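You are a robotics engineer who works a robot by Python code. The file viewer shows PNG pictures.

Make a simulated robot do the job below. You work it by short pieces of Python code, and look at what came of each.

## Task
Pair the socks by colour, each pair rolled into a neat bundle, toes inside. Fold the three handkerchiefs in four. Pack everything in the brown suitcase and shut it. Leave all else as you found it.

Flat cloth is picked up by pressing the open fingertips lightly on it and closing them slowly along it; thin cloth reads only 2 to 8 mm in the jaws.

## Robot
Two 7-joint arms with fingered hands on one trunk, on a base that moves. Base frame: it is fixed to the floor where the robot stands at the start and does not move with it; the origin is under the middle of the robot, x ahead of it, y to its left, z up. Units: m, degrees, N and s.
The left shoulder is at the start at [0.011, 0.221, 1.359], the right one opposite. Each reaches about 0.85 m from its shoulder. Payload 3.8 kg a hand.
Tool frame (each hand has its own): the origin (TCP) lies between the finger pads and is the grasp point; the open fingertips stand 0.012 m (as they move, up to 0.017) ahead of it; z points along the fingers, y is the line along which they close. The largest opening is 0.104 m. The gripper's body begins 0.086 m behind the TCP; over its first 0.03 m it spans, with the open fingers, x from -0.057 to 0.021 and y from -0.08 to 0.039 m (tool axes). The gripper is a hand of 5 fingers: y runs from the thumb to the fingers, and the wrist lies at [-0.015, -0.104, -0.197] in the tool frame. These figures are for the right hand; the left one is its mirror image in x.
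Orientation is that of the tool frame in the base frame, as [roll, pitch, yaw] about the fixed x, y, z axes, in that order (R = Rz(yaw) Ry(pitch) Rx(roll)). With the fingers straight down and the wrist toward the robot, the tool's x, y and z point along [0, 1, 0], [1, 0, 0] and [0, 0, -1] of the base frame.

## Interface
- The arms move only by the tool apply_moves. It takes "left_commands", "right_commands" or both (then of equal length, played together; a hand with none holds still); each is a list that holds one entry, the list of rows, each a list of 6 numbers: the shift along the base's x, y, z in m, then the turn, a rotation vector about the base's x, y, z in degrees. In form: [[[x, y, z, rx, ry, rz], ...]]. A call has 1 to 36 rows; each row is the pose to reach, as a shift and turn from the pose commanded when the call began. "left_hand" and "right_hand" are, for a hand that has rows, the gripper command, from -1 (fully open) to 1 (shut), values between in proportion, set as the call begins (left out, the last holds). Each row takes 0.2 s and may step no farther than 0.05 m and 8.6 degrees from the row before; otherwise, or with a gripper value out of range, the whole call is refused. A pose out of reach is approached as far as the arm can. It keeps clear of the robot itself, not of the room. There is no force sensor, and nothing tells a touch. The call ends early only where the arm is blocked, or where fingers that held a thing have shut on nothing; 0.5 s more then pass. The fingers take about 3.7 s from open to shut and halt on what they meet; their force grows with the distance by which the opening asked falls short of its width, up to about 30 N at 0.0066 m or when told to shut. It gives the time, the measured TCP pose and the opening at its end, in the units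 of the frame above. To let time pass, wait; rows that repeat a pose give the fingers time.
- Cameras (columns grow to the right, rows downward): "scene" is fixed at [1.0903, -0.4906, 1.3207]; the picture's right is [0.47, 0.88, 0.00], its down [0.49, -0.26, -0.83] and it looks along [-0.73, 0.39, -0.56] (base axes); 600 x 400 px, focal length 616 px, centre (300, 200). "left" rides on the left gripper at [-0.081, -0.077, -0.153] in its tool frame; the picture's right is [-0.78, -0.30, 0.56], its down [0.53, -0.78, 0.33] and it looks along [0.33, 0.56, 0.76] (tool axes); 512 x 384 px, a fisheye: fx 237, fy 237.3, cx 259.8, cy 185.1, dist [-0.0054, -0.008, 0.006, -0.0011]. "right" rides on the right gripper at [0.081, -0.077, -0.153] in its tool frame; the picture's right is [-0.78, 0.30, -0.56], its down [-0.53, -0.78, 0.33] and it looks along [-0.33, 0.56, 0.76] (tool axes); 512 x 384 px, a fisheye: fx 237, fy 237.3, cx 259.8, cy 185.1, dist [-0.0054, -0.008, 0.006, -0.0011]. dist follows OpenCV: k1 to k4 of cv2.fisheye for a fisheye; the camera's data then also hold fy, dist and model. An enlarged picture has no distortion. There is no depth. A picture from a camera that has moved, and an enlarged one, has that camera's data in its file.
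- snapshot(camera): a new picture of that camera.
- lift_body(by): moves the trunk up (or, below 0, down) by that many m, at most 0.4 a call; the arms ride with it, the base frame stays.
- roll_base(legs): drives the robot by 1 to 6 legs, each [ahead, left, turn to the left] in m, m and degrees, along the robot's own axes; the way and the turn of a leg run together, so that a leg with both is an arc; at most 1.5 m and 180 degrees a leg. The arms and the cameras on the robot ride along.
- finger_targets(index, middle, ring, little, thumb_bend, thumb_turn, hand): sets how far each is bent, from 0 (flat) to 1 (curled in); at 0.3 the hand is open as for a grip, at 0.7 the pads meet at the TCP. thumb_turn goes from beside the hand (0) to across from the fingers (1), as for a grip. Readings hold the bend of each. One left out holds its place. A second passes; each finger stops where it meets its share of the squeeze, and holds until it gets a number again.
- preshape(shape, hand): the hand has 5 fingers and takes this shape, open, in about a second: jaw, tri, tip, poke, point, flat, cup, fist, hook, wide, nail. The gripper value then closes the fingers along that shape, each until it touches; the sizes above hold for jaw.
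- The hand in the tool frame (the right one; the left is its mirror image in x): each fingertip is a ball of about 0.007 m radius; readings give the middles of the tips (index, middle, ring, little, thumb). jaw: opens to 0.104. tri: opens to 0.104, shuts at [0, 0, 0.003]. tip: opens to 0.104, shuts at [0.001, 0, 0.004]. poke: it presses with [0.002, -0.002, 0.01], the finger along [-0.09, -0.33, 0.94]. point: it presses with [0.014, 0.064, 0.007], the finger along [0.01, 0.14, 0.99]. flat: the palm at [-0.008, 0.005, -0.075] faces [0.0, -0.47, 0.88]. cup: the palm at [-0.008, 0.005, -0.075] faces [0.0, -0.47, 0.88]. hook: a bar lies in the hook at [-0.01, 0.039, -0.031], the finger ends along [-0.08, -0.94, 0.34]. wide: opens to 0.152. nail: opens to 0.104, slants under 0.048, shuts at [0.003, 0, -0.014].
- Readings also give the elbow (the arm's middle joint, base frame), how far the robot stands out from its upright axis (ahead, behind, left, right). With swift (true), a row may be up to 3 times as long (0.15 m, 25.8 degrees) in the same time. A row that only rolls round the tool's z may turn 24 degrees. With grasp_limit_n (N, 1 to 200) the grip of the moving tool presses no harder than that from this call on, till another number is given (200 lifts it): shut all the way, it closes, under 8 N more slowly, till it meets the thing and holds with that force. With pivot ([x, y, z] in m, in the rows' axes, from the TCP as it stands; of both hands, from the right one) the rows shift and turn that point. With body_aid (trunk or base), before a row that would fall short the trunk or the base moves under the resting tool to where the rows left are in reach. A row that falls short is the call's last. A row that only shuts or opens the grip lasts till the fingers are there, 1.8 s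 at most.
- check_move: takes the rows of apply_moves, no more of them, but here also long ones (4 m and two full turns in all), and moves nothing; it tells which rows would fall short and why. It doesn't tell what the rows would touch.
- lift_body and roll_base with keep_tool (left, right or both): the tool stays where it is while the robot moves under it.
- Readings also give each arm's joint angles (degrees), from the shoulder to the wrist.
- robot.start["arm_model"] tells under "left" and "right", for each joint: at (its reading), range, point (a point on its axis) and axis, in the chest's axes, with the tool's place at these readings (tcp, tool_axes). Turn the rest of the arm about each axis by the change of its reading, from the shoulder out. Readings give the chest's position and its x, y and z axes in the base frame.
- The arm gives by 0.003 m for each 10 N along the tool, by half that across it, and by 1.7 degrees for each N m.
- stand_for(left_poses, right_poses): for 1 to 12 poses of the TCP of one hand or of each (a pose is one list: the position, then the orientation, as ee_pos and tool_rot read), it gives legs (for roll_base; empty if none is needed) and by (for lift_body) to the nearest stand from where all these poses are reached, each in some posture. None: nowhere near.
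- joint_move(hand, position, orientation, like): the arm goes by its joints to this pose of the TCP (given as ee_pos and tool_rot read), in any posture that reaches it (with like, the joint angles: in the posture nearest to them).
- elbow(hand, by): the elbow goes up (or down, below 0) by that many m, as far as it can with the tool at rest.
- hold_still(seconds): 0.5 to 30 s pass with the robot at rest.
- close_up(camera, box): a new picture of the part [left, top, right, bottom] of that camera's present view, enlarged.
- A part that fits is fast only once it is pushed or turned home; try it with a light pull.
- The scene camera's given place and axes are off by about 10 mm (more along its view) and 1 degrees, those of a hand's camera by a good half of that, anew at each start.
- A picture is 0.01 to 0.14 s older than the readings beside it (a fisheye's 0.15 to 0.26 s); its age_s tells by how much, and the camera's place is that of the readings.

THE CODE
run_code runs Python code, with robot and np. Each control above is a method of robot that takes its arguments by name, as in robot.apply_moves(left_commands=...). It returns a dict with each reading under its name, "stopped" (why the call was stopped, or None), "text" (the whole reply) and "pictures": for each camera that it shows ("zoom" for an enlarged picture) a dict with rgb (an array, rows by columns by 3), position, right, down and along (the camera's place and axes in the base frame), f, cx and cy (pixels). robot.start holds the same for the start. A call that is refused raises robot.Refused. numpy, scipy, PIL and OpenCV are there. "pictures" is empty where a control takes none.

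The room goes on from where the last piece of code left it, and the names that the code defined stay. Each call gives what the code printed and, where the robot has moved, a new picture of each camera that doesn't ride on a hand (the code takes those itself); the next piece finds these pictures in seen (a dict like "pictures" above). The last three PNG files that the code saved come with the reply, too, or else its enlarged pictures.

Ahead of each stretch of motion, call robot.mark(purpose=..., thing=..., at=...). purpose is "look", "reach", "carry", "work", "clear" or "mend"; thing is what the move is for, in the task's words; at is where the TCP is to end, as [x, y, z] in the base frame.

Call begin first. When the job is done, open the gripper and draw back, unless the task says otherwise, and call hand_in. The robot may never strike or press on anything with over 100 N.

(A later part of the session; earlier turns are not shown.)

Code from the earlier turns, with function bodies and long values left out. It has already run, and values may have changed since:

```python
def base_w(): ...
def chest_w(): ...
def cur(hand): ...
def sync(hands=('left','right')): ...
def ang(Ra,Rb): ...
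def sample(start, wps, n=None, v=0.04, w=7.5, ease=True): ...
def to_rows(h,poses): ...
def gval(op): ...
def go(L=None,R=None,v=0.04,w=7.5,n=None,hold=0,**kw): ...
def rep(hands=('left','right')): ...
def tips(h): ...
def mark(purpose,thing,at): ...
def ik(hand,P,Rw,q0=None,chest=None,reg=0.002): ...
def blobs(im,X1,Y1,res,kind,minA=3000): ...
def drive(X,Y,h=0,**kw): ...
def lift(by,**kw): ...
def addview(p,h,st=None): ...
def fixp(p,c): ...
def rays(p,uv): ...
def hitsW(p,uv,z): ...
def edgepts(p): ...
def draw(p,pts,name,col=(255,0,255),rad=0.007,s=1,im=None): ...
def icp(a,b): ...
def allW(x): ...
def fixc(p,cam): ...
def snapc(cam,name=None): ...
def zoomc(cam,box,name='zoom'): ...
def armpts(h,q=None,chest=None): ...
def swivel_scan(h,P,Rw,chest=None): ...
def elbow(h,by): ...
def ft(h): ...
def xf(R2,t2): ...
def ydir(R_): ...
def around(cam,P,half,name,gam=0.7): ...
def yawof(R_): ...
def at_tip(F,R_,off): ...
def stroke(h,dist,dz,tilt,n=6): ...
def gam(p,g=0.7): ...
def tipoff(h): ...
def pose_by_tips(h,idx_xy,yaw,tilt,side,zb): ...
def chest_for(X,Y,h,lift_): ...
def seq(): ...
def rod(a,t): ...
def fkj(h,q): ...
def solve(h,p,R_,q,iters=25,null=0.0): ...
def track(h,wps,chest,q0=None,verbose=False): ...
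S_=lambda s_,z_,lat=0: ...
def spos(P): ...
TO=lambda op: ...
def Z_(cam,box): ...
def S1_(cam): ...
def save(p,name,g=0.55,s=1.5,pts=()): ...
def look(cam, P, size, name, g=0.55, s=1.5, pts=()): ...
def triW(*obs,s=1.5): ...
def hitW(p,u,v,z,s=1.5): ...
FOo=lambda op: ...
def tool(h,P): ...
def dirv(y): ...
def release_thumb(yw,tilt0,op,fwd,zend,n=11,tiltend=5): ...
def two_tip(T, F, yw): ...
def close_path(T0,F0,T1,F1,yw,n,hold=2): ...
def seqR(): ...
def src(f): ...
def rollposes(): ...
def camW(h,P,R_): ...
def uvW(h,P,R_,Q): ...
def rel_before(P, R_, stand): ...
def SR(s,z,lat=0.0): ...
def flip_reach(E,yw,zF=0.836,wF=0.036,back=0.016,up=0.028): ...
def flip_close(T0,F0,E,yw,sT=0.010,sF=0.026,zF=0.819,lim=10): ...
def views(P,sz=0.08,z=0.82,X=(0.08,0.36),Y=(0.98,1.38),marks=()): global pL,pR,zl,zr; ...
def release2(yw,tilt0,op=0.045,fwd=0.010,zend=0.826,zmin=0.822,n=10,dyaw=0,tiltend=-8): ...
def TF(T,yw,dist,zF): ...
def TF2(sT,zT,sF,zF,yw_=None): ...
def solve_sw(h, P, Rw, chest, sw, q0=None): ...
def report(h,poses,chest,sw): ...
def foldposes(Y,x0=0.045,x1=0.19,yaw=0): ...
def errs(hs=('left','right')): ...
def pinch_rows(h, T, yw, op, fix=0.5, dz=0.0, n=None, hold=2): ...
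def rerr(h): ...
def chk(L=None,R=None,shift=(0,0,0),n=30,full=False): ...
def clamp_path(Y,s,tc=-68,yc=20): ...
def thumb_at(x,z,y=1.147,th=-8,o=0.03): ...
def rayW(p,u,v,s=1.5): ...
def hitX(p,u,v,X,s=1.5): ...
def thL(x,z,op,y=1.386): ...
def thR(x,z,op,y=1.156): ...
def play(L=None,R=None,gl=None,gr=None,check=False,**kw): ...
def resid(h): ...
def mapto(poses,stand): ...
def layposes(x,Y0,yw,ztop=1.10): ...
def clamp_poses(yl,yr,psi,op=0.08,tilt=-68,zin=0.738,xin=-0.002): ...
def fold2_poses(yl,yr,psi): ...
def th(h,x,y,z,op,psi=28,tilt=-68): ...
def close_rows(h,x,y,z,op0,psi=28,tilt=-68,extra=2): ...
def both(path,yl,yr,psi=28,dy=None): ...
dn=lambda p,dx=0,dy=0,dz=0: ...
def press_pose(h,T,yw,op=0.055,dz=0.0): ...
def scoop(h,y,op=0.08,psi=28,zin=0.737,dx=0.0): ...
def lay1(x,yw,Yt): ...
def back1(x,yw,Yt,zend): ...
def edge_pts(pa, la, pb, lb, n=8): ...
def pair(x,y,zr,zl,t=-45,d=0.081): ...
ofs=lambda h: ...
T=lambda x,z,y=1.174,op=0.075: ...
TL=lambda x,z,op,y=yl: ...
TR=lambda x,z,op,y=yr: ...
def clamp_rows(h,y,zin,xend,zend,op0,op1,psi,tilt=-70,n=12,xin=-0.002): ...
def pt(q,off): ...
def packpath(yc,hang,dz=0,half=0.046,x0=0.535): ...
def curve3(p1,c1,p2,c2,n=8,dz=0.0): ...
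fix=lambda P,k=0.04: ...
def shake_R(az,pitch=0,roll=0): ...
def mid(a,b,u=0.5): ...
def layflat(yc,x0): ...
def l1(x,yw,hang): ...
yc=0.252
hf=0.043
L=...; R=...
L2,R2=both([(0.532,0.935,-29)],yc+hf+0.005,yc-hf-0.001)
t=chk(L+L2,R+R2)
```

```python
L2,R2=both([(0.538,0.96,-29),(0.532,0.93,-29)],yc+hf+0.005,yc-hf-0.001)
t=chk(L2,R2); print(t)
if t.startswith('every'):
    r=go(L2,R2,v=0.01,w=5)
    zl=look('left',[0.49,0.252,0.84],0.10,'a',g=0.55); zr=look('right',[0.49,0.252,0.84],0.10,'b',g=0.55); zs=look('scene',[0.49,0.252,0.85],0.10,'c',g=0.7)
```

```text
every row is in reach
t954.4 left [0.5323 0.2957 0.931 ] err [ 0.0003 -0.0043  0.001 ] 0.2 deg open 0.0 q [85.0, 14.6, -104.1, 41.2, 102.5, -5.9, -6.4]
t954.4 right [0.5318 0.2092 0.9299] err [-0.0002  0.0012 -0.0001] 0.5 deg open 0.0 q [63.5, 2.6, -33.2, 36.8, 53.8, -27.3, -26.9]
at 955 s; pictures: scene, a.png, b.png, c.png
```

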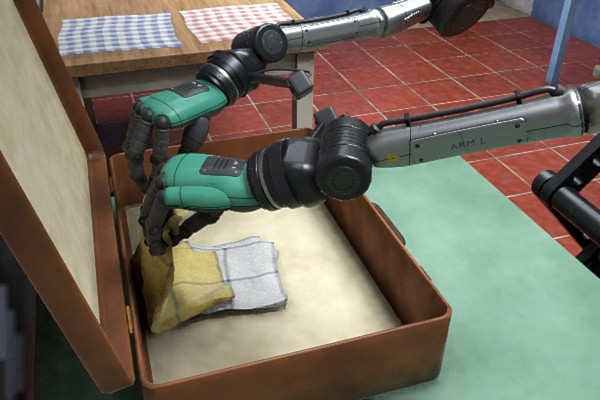

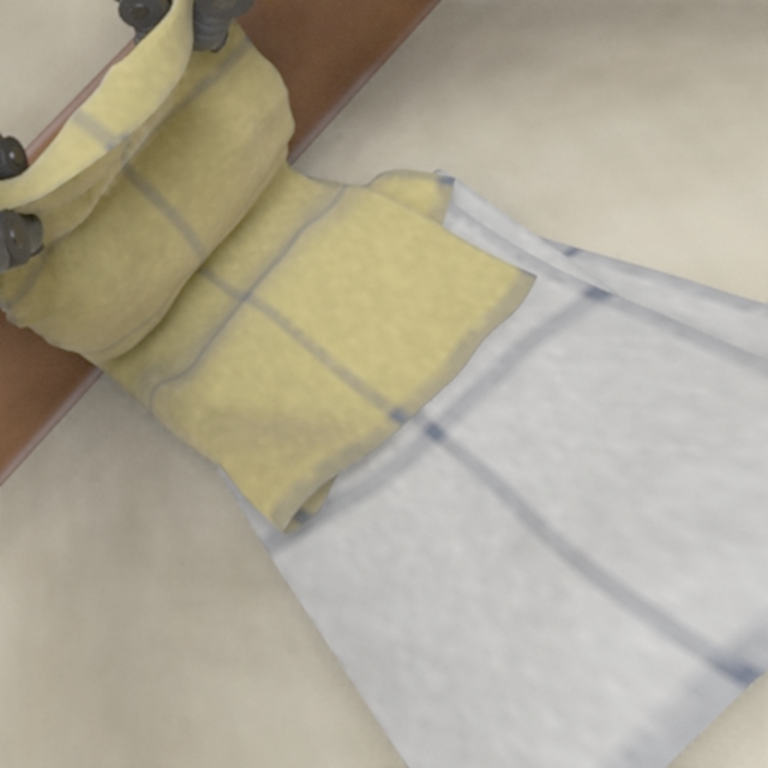

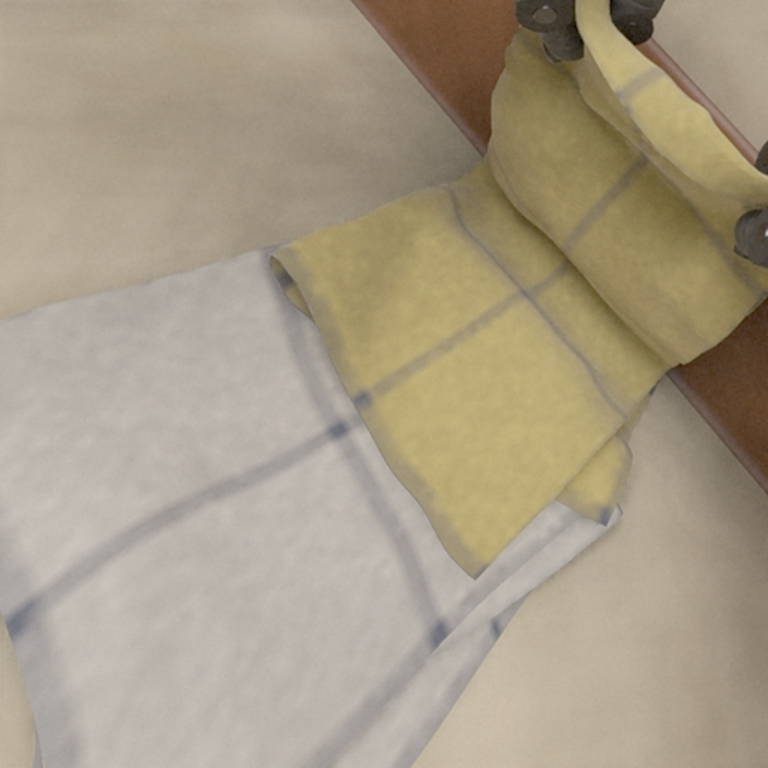

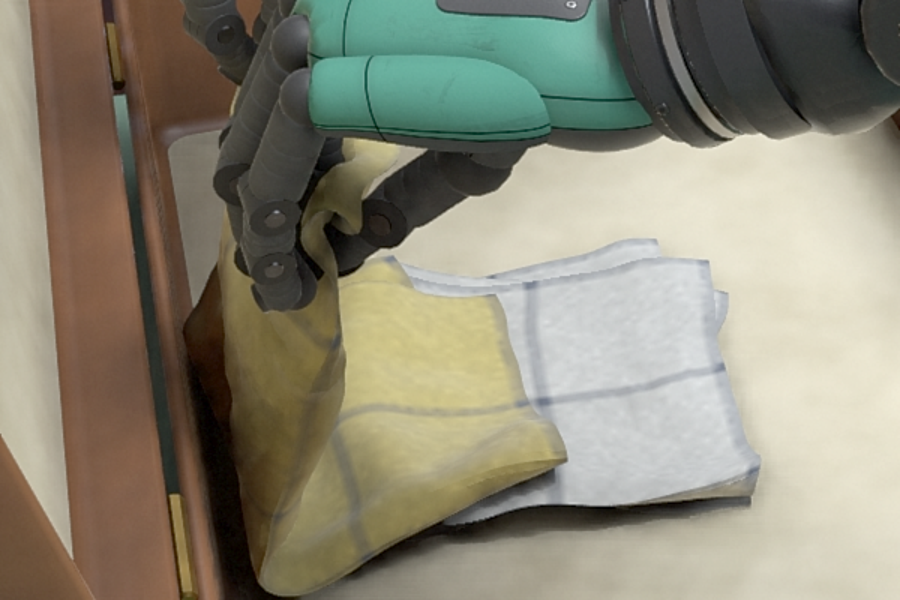

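```python
ya,yb=yc+hf+0.005,yc-hf-0.001
L,R=both([(0.52,1.0,-28),(0.47,1.075,-25),(0.40,1.10,-23),(0.345,1.092,-22),(0.33,1.072,-22)],ya,yb)
L2,R2=both([(0.336,1.057,-22),(0.375,1.051,-23),(0.418,1.039,-24),(0.456,1.016,-26),(0.476,0.992,-27),(0.505,0.962,-28)],ya,yb)
t=chk(L+L2,R+R2,n=36); print(t)
if t.startswith('every'):
    mark('mend','yellow handkerchief',R2[-1][0])
    r=go(L,R,v=0.022,w=5)
    r=go(L2,R2,v=0.015,w=5)
    zl=look('left',[0.45,0.252,0.84],0.10,'a',g=0.55); zr=look('right',[0.45,0.252,0.84],0.10,'b',g=0.55); zs=look('scene',[0.47,0.252,0.85],0.10,'c',g=0.7)
```

```text
every row is in reach
t958.2 left [0.33   0.2961 1.0735] err [-0.     -0.0039  0.0015] 0.2 deg open 0.0 q [120.8, 44.9, -118.1, 111.7, 48.1, -34.0, 69.2]
t958.2 right [0.3302 0.2087 1.0722] err [0.0002 0.0007 0.0002] 0.4 deg open 0.0 q [49.1, 25.1, -34.2, 110.4, 33.5, -71.8, 19.4]
t961.9 left [0.5047 0.2955 0.9632] err [-0.0003 -0.0045  0.0012] 0.4 deg open 0.0 q [95.7, 21.2, -116.5, 58.6, 44.8, -6.8, 63.1]
t961.9 right [0.5043 0.2091 0.9623] err [-0.0007  0.0011  0.0003] 0.4 deg open 0.0 q [59.0, 10.0, -37.7, 56.1, 43.2, -34.8, -7.7]
at 962 s; pictures: scene, a.png, b.png, c.png
```

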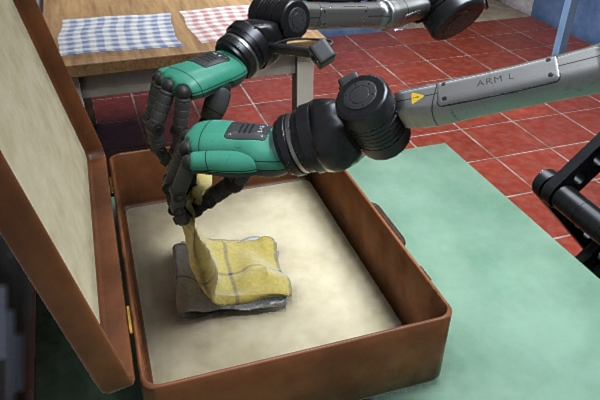

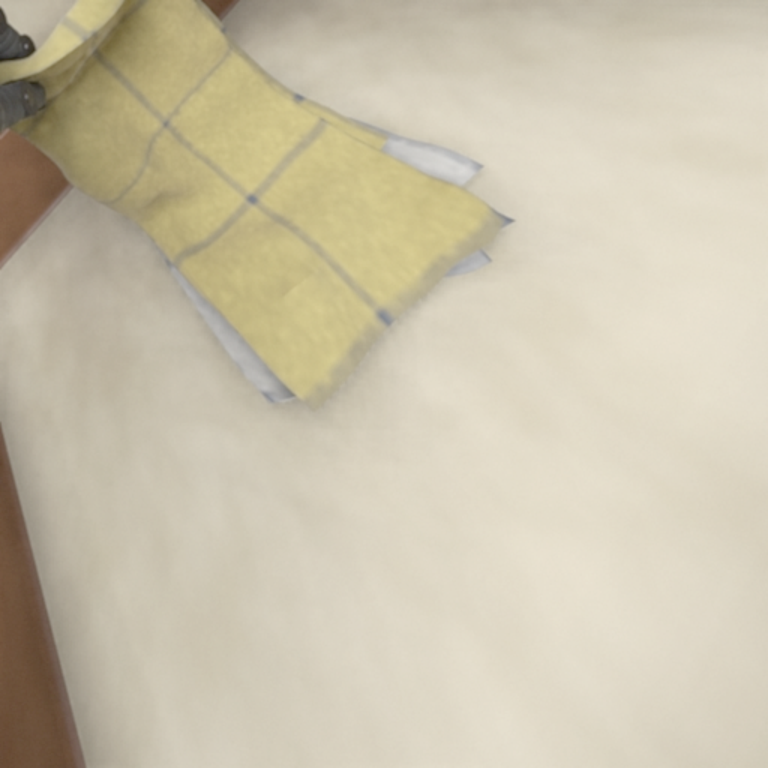

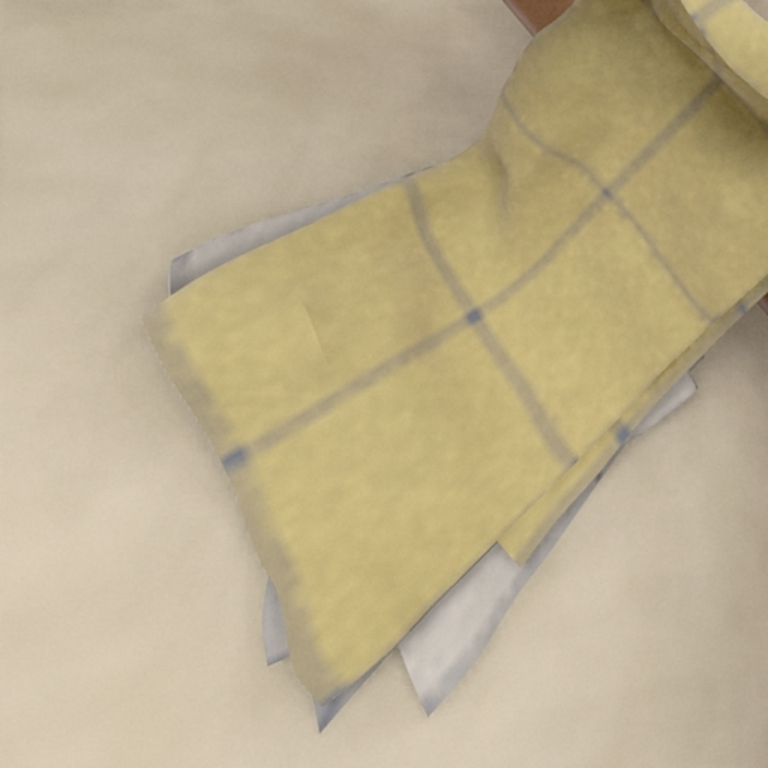

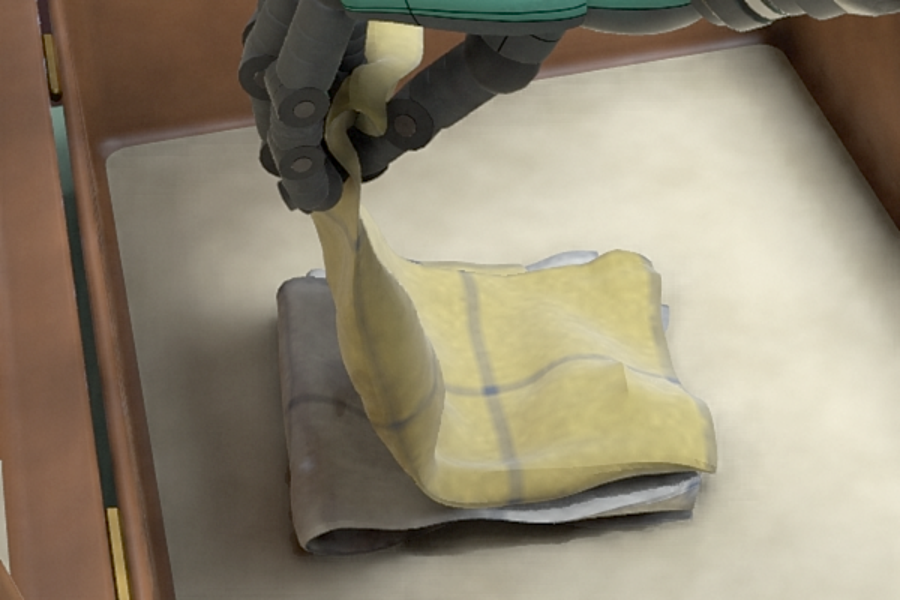

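```python
print('end',triW((zl,385,317),(zr,235,457)),'q',triW((zl,252,199),(zr,474,316)),'under node',triW((zl,299,98),(zr,622,435)),'under corner',triW((zl,389,137),(zr,520,566)),'upper corner',triW((zl,500,212),(zr,320,703)))
L2,R2=both([(0.542,0.968,-31)],ya,yb)
t=chk(L2,R2); print(t)
if t.startswith('every'):
    mark('work','yellow handkerchief',R2[-1][0])
    r=go(L2,R2,v=0.008,w=5)
    zl=look('left',[0.48,0.252,0.84],0.09,'a',g=0.55); zr=look('right',[0.48,0.252,0.84],0.09,'b',g=0.55); zs=look('scene',[0.48,0.252,0.85],0.10,'c',g=0.7)
```

```text
end (array([0.3953, 0.2599, 0.8044]), array([0.0015, 0.0015])) q (array([0.4616, 0.2515, 0.8062]), array([0.0016, 0.0016])) under node (array([0.4755, 0.1772, 0.8083]), array([0.002, 0.002])) under corner (array([0.432 , 0.175 , 0.7986]), array([0.0019, 0.0019])) upper corner (array([0.384 , 0.1949, 0.813 ]), array([0.0029, 0.0029]))
every row is in reach
t963.9 left [0.5418 0.2954 0.9688] err [-0.0002 -0.0046  0.0008] 0.2 deg open 0.0 q [96.8, 10.4, -130.9, 41.3, 53.9, 4.8, 68.4]
t963.9 right [0.5415 0.2092 0.9684] err [-0.0005  0.0012  0.0004] 0.4 deg open 0.0 q [66.6, 4.0, -36.5, 37.7, 56.3, -27.0, -24.3]
at 964 s; pictures: scene, a.png, b.png, c.png
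```

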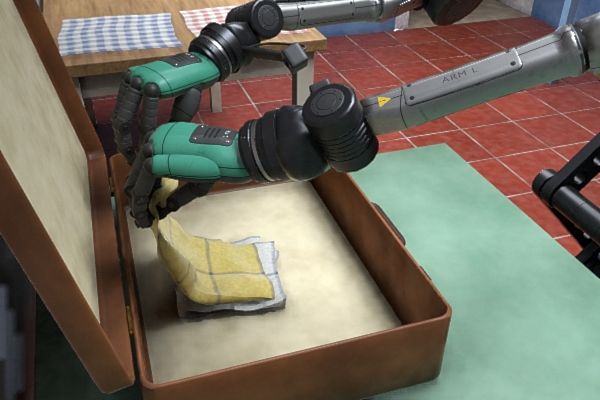

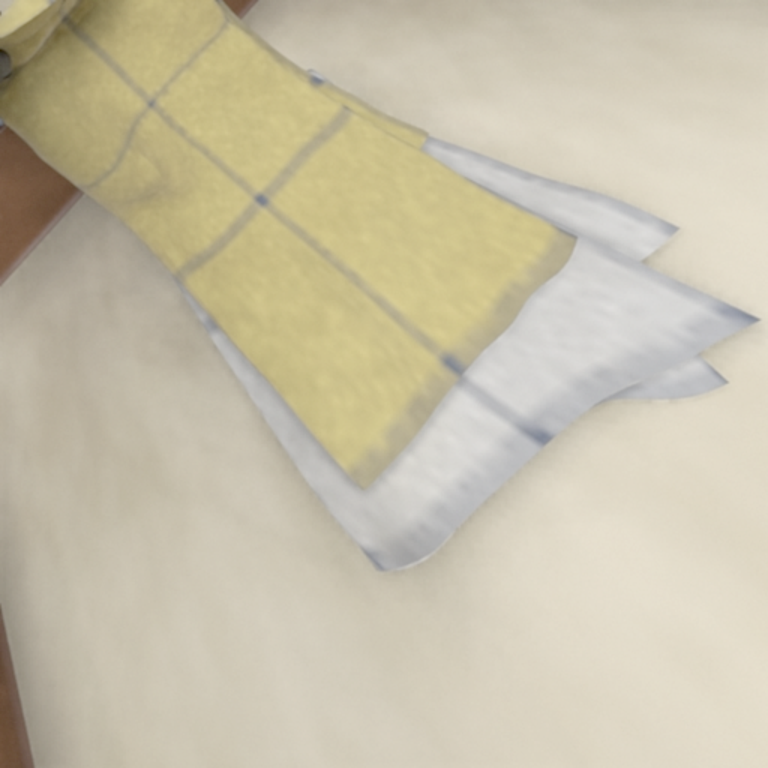

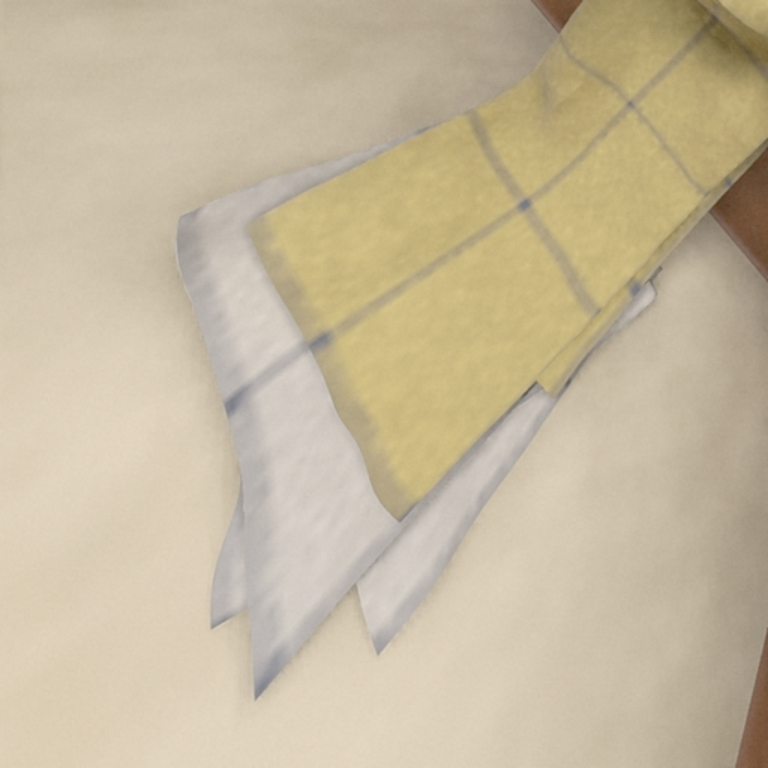

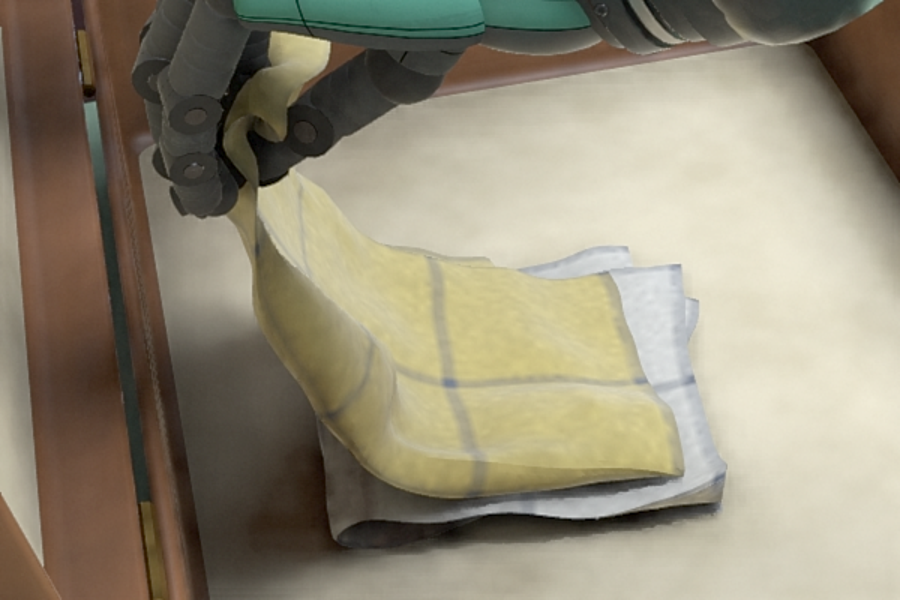

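```python
z1=look('left',[0.465,0.185,0.815],0.035,'a',g=0.6); z2=look('right',[0.465,0.185,0.815],0.035,'b',g=0.6); z3=look('scene',[0.465,0.185,0.82],0.045,'c',g=0.75)
print('upper corner',triW((zl,577,238),(zr,400,521)),'under end',triW((zl,430,136),(zr,552,395)),'under node',triW((zl,318,80),(zr,636,289)),'upper node',triW((zl,348,110),(zr,597,313)))
```

```text
upper corner (array([0.4095, 0.1918, 0.8065]), array([0.001, 0.001])) under end (array([0.4517, 0.1781, 0.8127]), array([0.0006, 0.0006])) under node (array([0.4915, 0.1796, 0.8296]), array([0.0009, 0.0009])) upper node (array([0.4762, 0.1865, 0.8231]), array([0.0009, 0.0009]))
at 964 s; pictures: a.png, b.png, c.png
```

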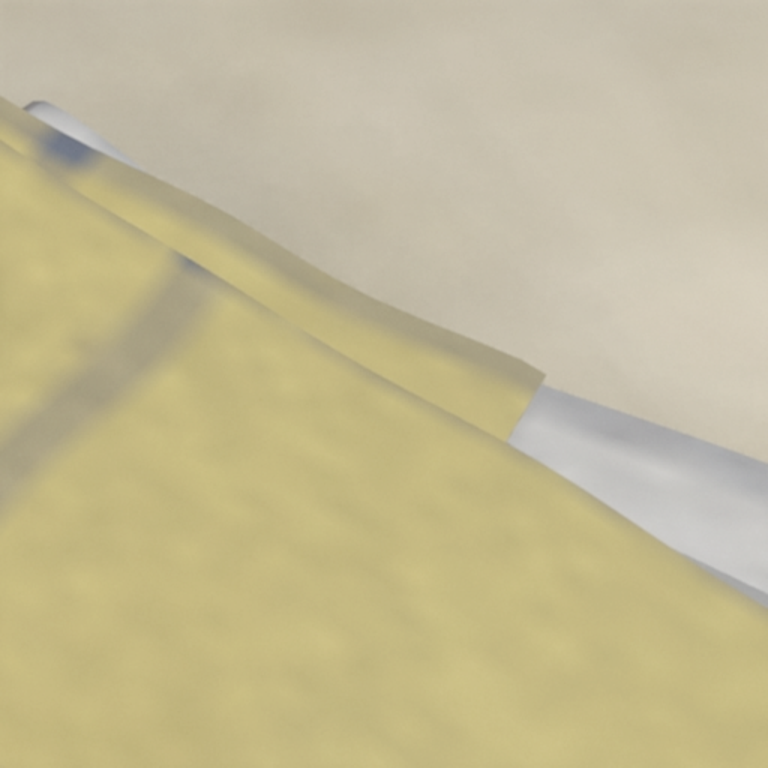

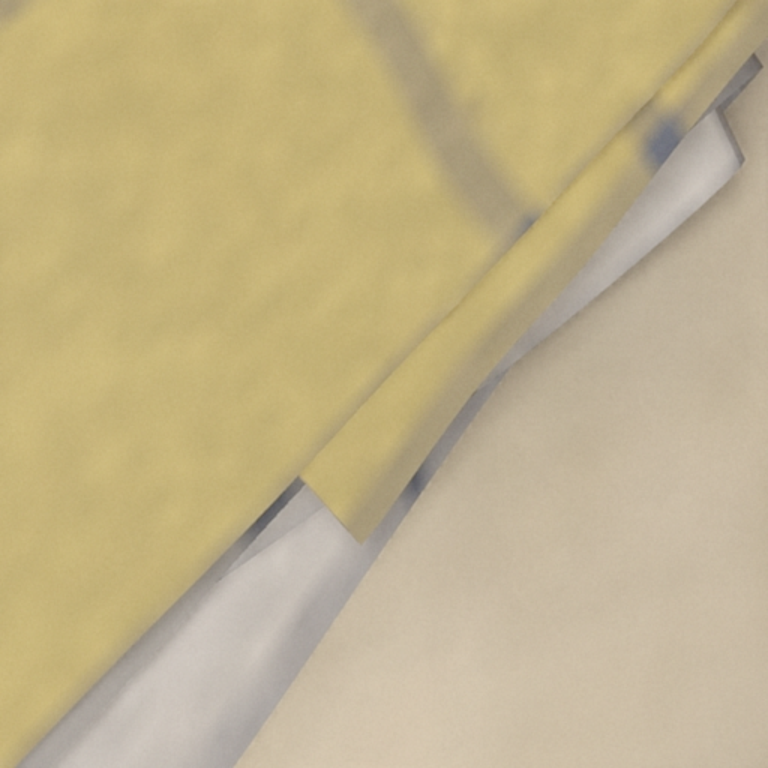

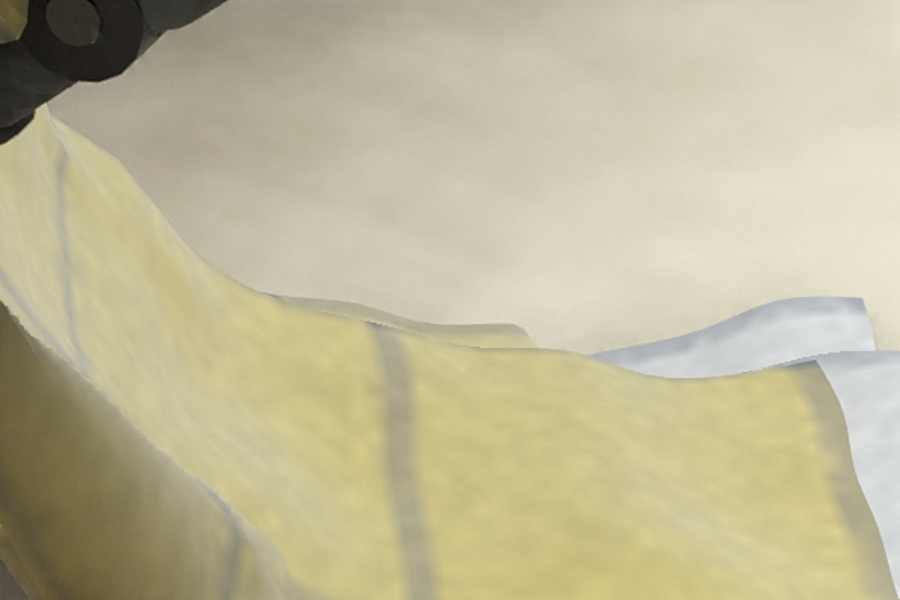

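```python
L,R=both([(0.50,1.04,-28),(0.42,1.12,-26),(0.33,1.165,-26),(0.265,1.16,-26),(0.25,1.125,-25),(0.25,1.092,-24)],ya,yb)
L2,R2=both([(0.30,1.088,-23),(0.345,1.092,-22),(0.365,1.10,-22)],ya,yb)
t=chk(L+L2,R+R2,n=36); print(t)
if t.startswith('every'):
    mark('mend','yellow handkerchief',R2[-1][0])
    r=go(L,R,v=0.025,w=5)
    z1=look('scene',[0.27,0.252,0.90],0.09,'a',g=0.7); z2=look('right',[0.26,0.22,0.88],0.07,'b',g=0.55); z3=look('left',[0.26,0.22,0.88],0.07,'c',g=0.55)
```

```text
every row is in reach
t968.1 left [0.2492 0.2968 1.0926] err [-0.0008 -0.0032  0.0006] 0.2 deg open 0.0 q [130.1, 52.4, -121.8, 130.3, 41.8, -41.4, 79.6]
t968.1 right [0.2498 0.2084 1.0924] err [-0.0002  0.0004  0.0004] 0.5 deg open 0.0 q [45.4, 32.8, -34.6, 129.2, 32.6, -77.3, 29.8]
at 969 s; pictures: scene, a.png, b.png, c.png
```

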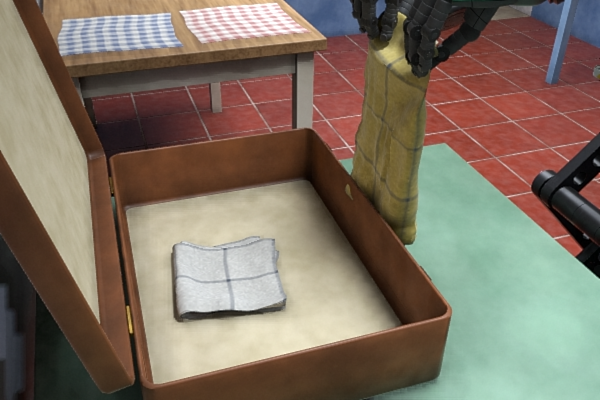

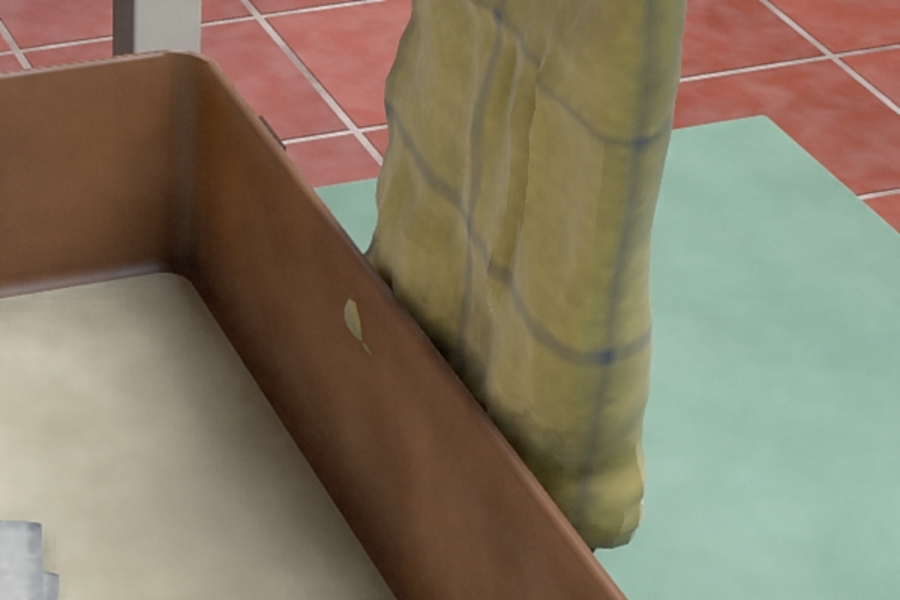

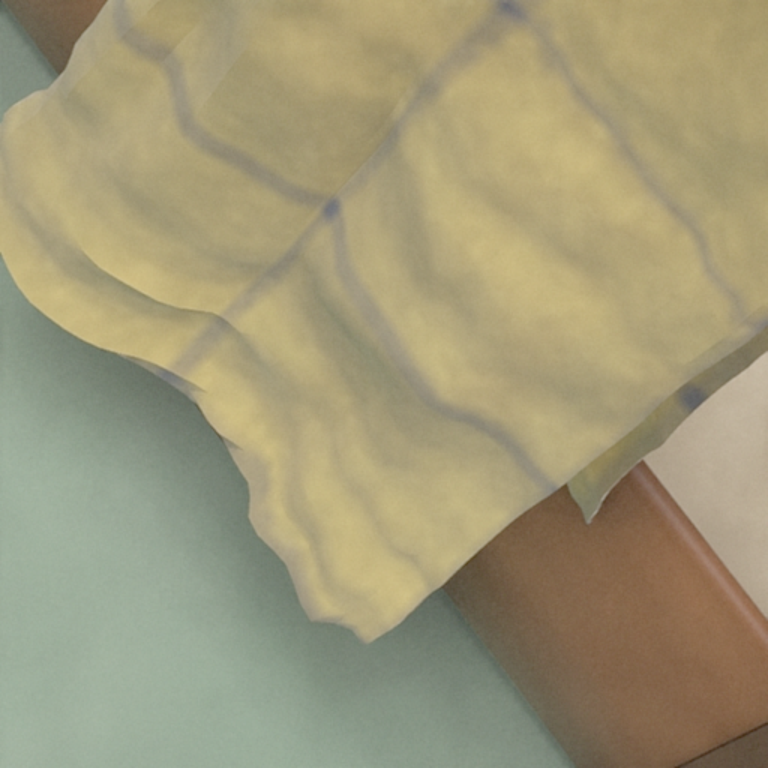

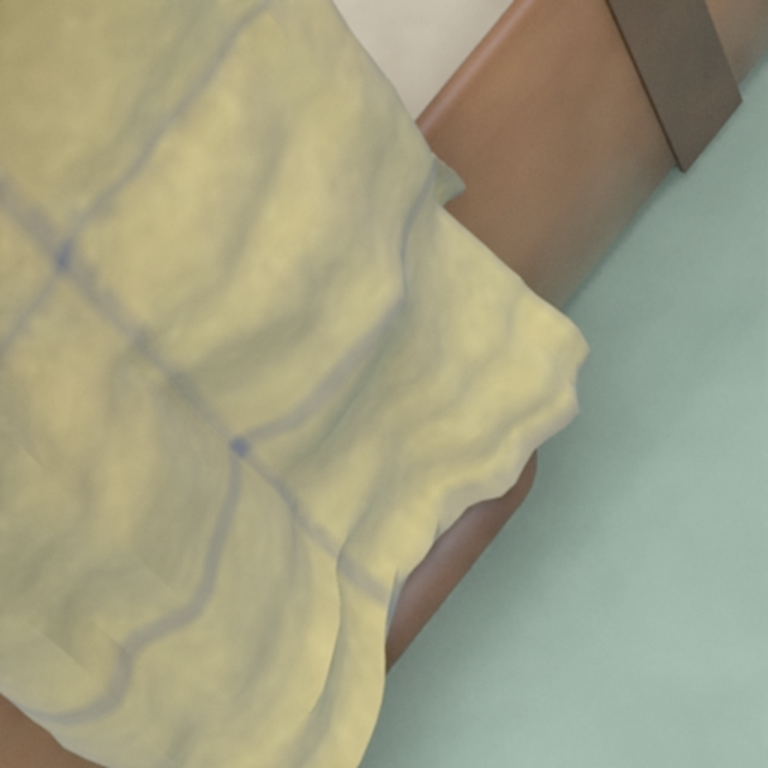

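```python
L,R=both([(0.255,1.145,-25),(0.235,1.15,-24),(0.213,1.13,-22),(0.213,1.088,-21)],ya,yb)
L2,R2=both([(0.27,1.082,-22),(0.325,1.084,-22),(0.36,1.095,-22)],ya,yb)
t=chk(L+L2,R+R2,n=36); print(t)
if t.startswith('every'):
    r=go(L,R,v=0.02,w=5)
    z1=look('scene',[0.27,0.252,0.90],0.09,'a',g=0.7); z2=look('right',[0.24,0.21,0.88],0.07,'b',g=0.55)
```

```text
every row is in reach
t971.0 left [0.2123 0.2968 1.0892] err [-0.0007 -0.0032  0.0012] 0.2 deg open 0.0 q [133.3, 53.7, -122.5, 136.3, 45.6, -45.2, 79.8]
t971.0 right [0.2127 0.2085 1.0891] err [-0.0003  0.0005  0.0011] 0.5 deg open 0.0 q [44.6, 33.8, -34.8, 135.1, 33.7, -83.4, 32.9]
at 971 s; pictures: scene, a.png, b.png
```

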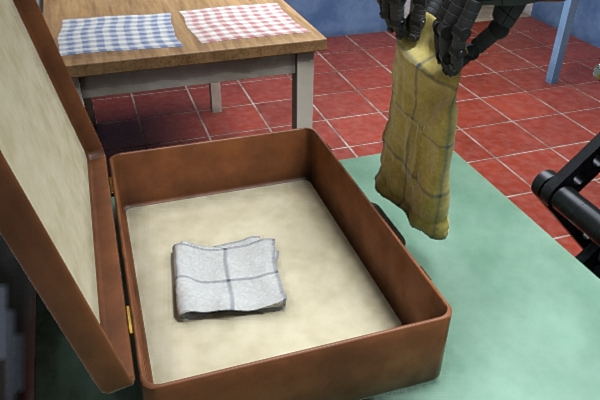

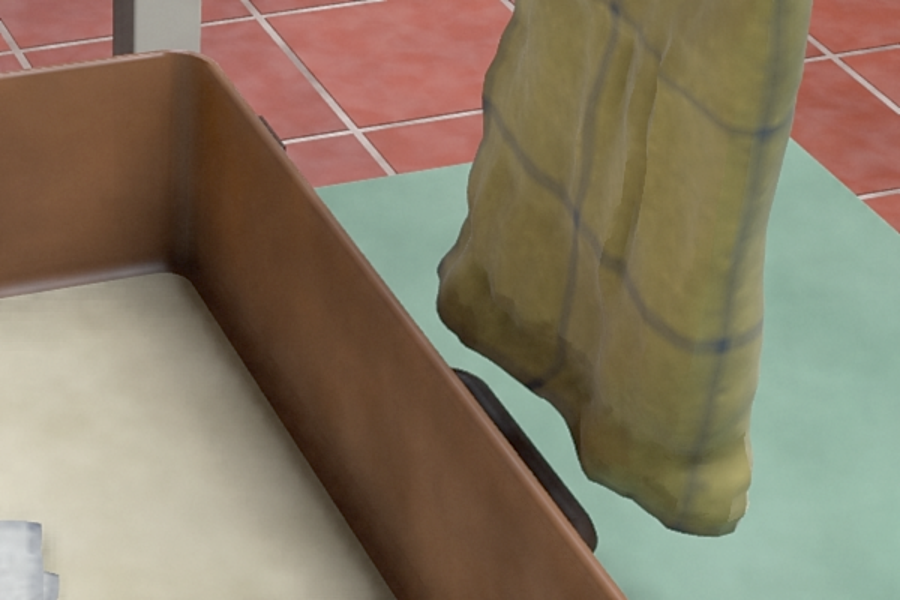

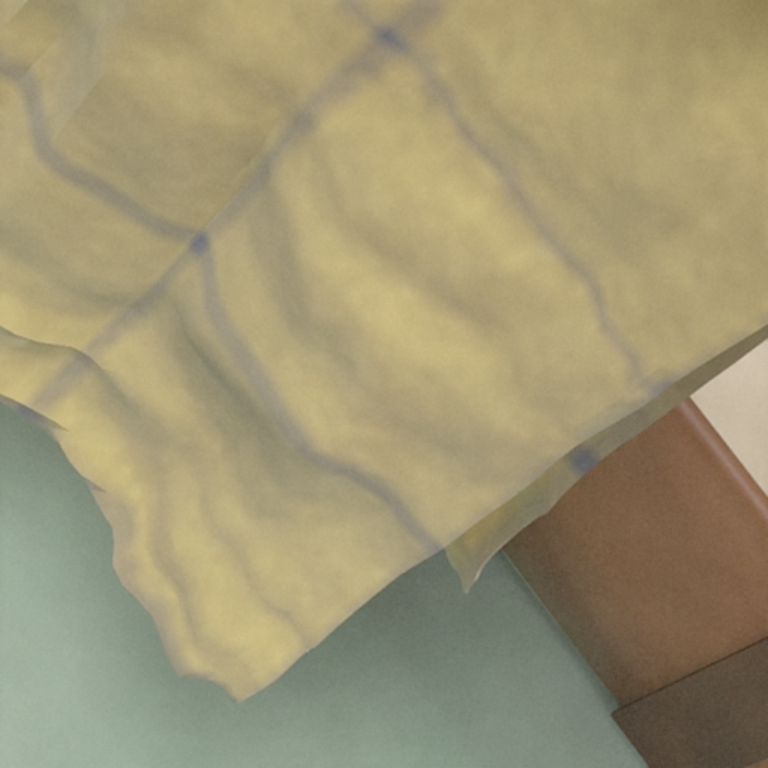

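```python
r=go(L2,R2,v=0.012,w=5)
z1=look('scene',[0.38,0.235,0.88],0.08,'a',g=0.7); z2=look('right',[0.38,0.20,0.87],0.06,'b',g=0.55); z3=look('left',[0.38,0.20,0.87],0.06,'c',g=0.55)
```

```text
t976.3 left [0.36   0.2959 1.0956] err [-0.     -0.0041  0.0006] 0.3 deg open 0.0 q [128.7, 38.3, -125.8, 104.2, 57.1, -27.1, 67.0]
t976.3 right [0.3592 0.2085 1.0953] err [-0.0008  0.0005  0.0003] 0.2 deg open 0.0 q [56.5, 24.6, -36.4, 103.1, 37.2, -70.4, 18.7]
at 977 s; pictures: scene, a.png, b.png, c.png
```

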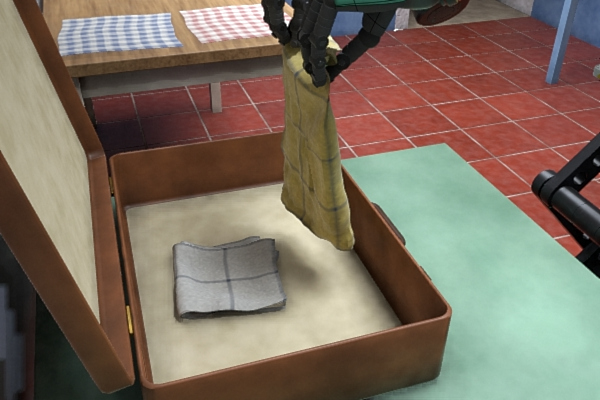

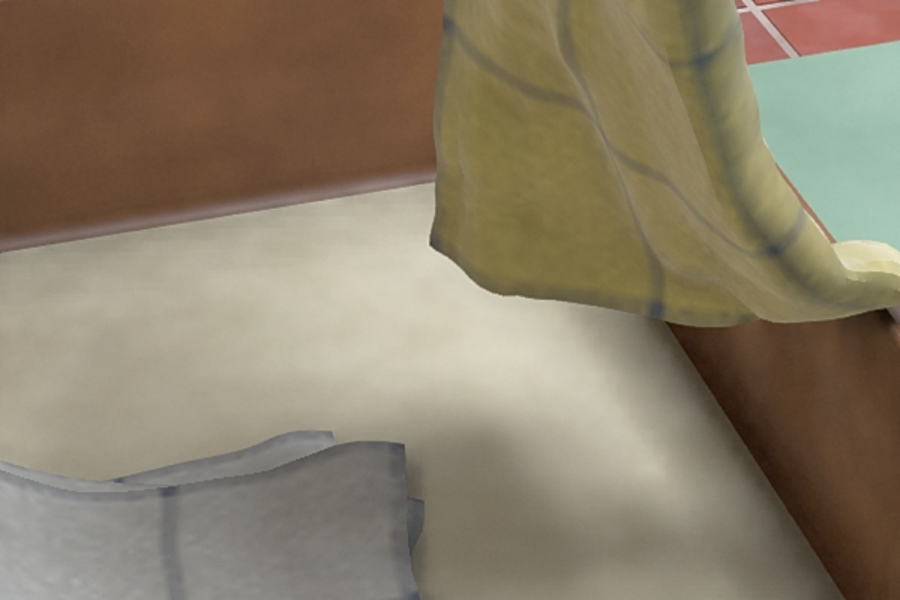

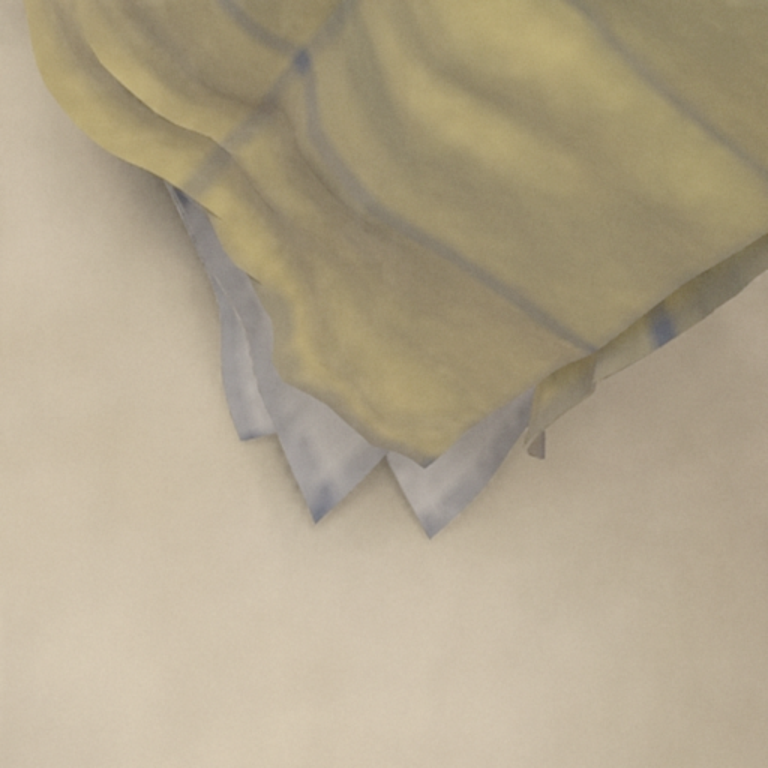

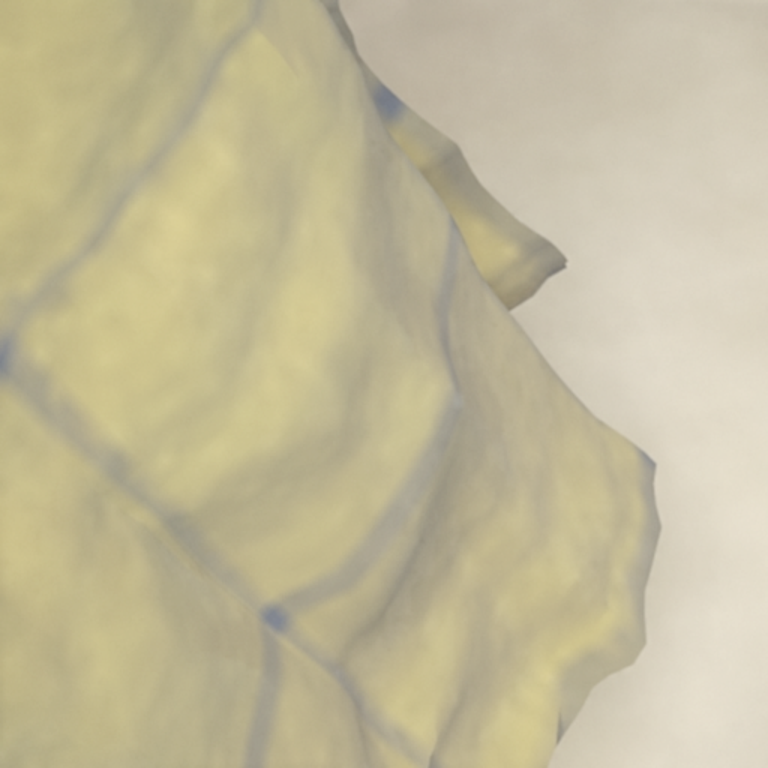

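```python
z1=look('scene',[0.35,0.25,0.89],0.10,'a',g=0.7)
print('D',triW((z2,543,457),(z3,567,262)),'node',triW((z2,661,330),(z3,386,102)),'near corner',triW((z2,426,467),(z3,655,464)))
```

```text
D (array([0.3496, 0.1824, 0.9224]), array([0.0092, 0.0092])) node (array([0.3642, 0.1837, 0.95  ]), array([0.0049, 0.0049])) near corner (array([0.3315, 0.1983, 0.9213]), array([0.0148, 0.0148]))
at 980 s; pictures: a.png
```

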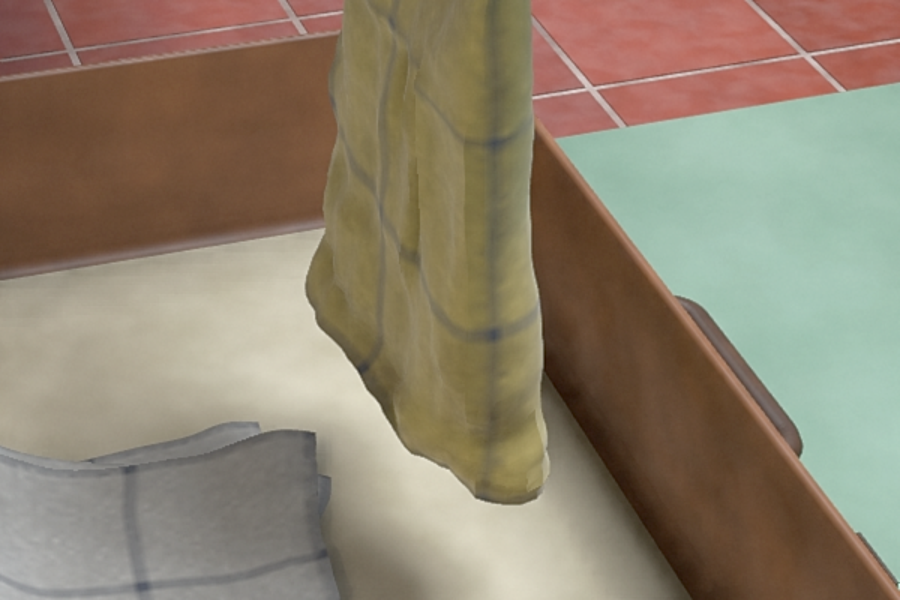

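```python
L,R=both([(0.33,1.15,-24),(0.28,1.165,-24),(0.23,1.155,-23),(0.213,1.125,-22),(0.215,1.085,-21)],ya,yb)
L2,R2=both([(0.27,1.072,-22),(0.315,1.048,-22),(0.35,1.0,-22),(0.375,0.958,-22)],ya,yb)
t=chk(L+L2,R+R2,n=36); print(t)
if t.startswith('every'):
    mark('mend','yellow handkerchief',R2[-1][0])
    r=go(L,R,v=0.025,w=5)
    r=go(L2,R2,v=0.018,w=5)
    z1=look('scene',[0.34,0.25,0.87],0.10,'a',g=0.7); z2=look('right',[0.32,0.24,0.86],0.10,'b',g=0.55); z3=look('left',[0.32,0.24,0.86],0.10,'c',g=0.55)
```

```text
every row is in reach
t982.8 left [0.2144 0.2965 1.0853] err [-0.0006 -0.0035  0.0003] 0.5 deg open 0.0 q [136.6, 52.0, -126.5, 136.0, 44.0, -43.0, 82.9]
t982.8 right [0.214  0.2085 1.0856] err [-0.001   0.0005  0.0006] 0.5 deg open 0.0 q [45.0, 34.8, -35.7, 134.9, 33.8, -82.3, 33.6]
t985.8 left [0.3742 0.2958 0.9593] err [-0.0008 -0.0042  0.0013] 0.2 deg open 0.0 q [107.4, 36.3, -123.4, 97.5, 24.9, -25.4, 86.9]
t985.8 right [0.3752 0.2088 0.9589] err [0.0002 0.0008 0.0009] 0.3 deg open 0.0 q [44.8, 25.8, -41.8, 96.1, 30.4, -51.9, 17.4]
at 986 s; pictures: scene, a.png, b.png, c.png
```

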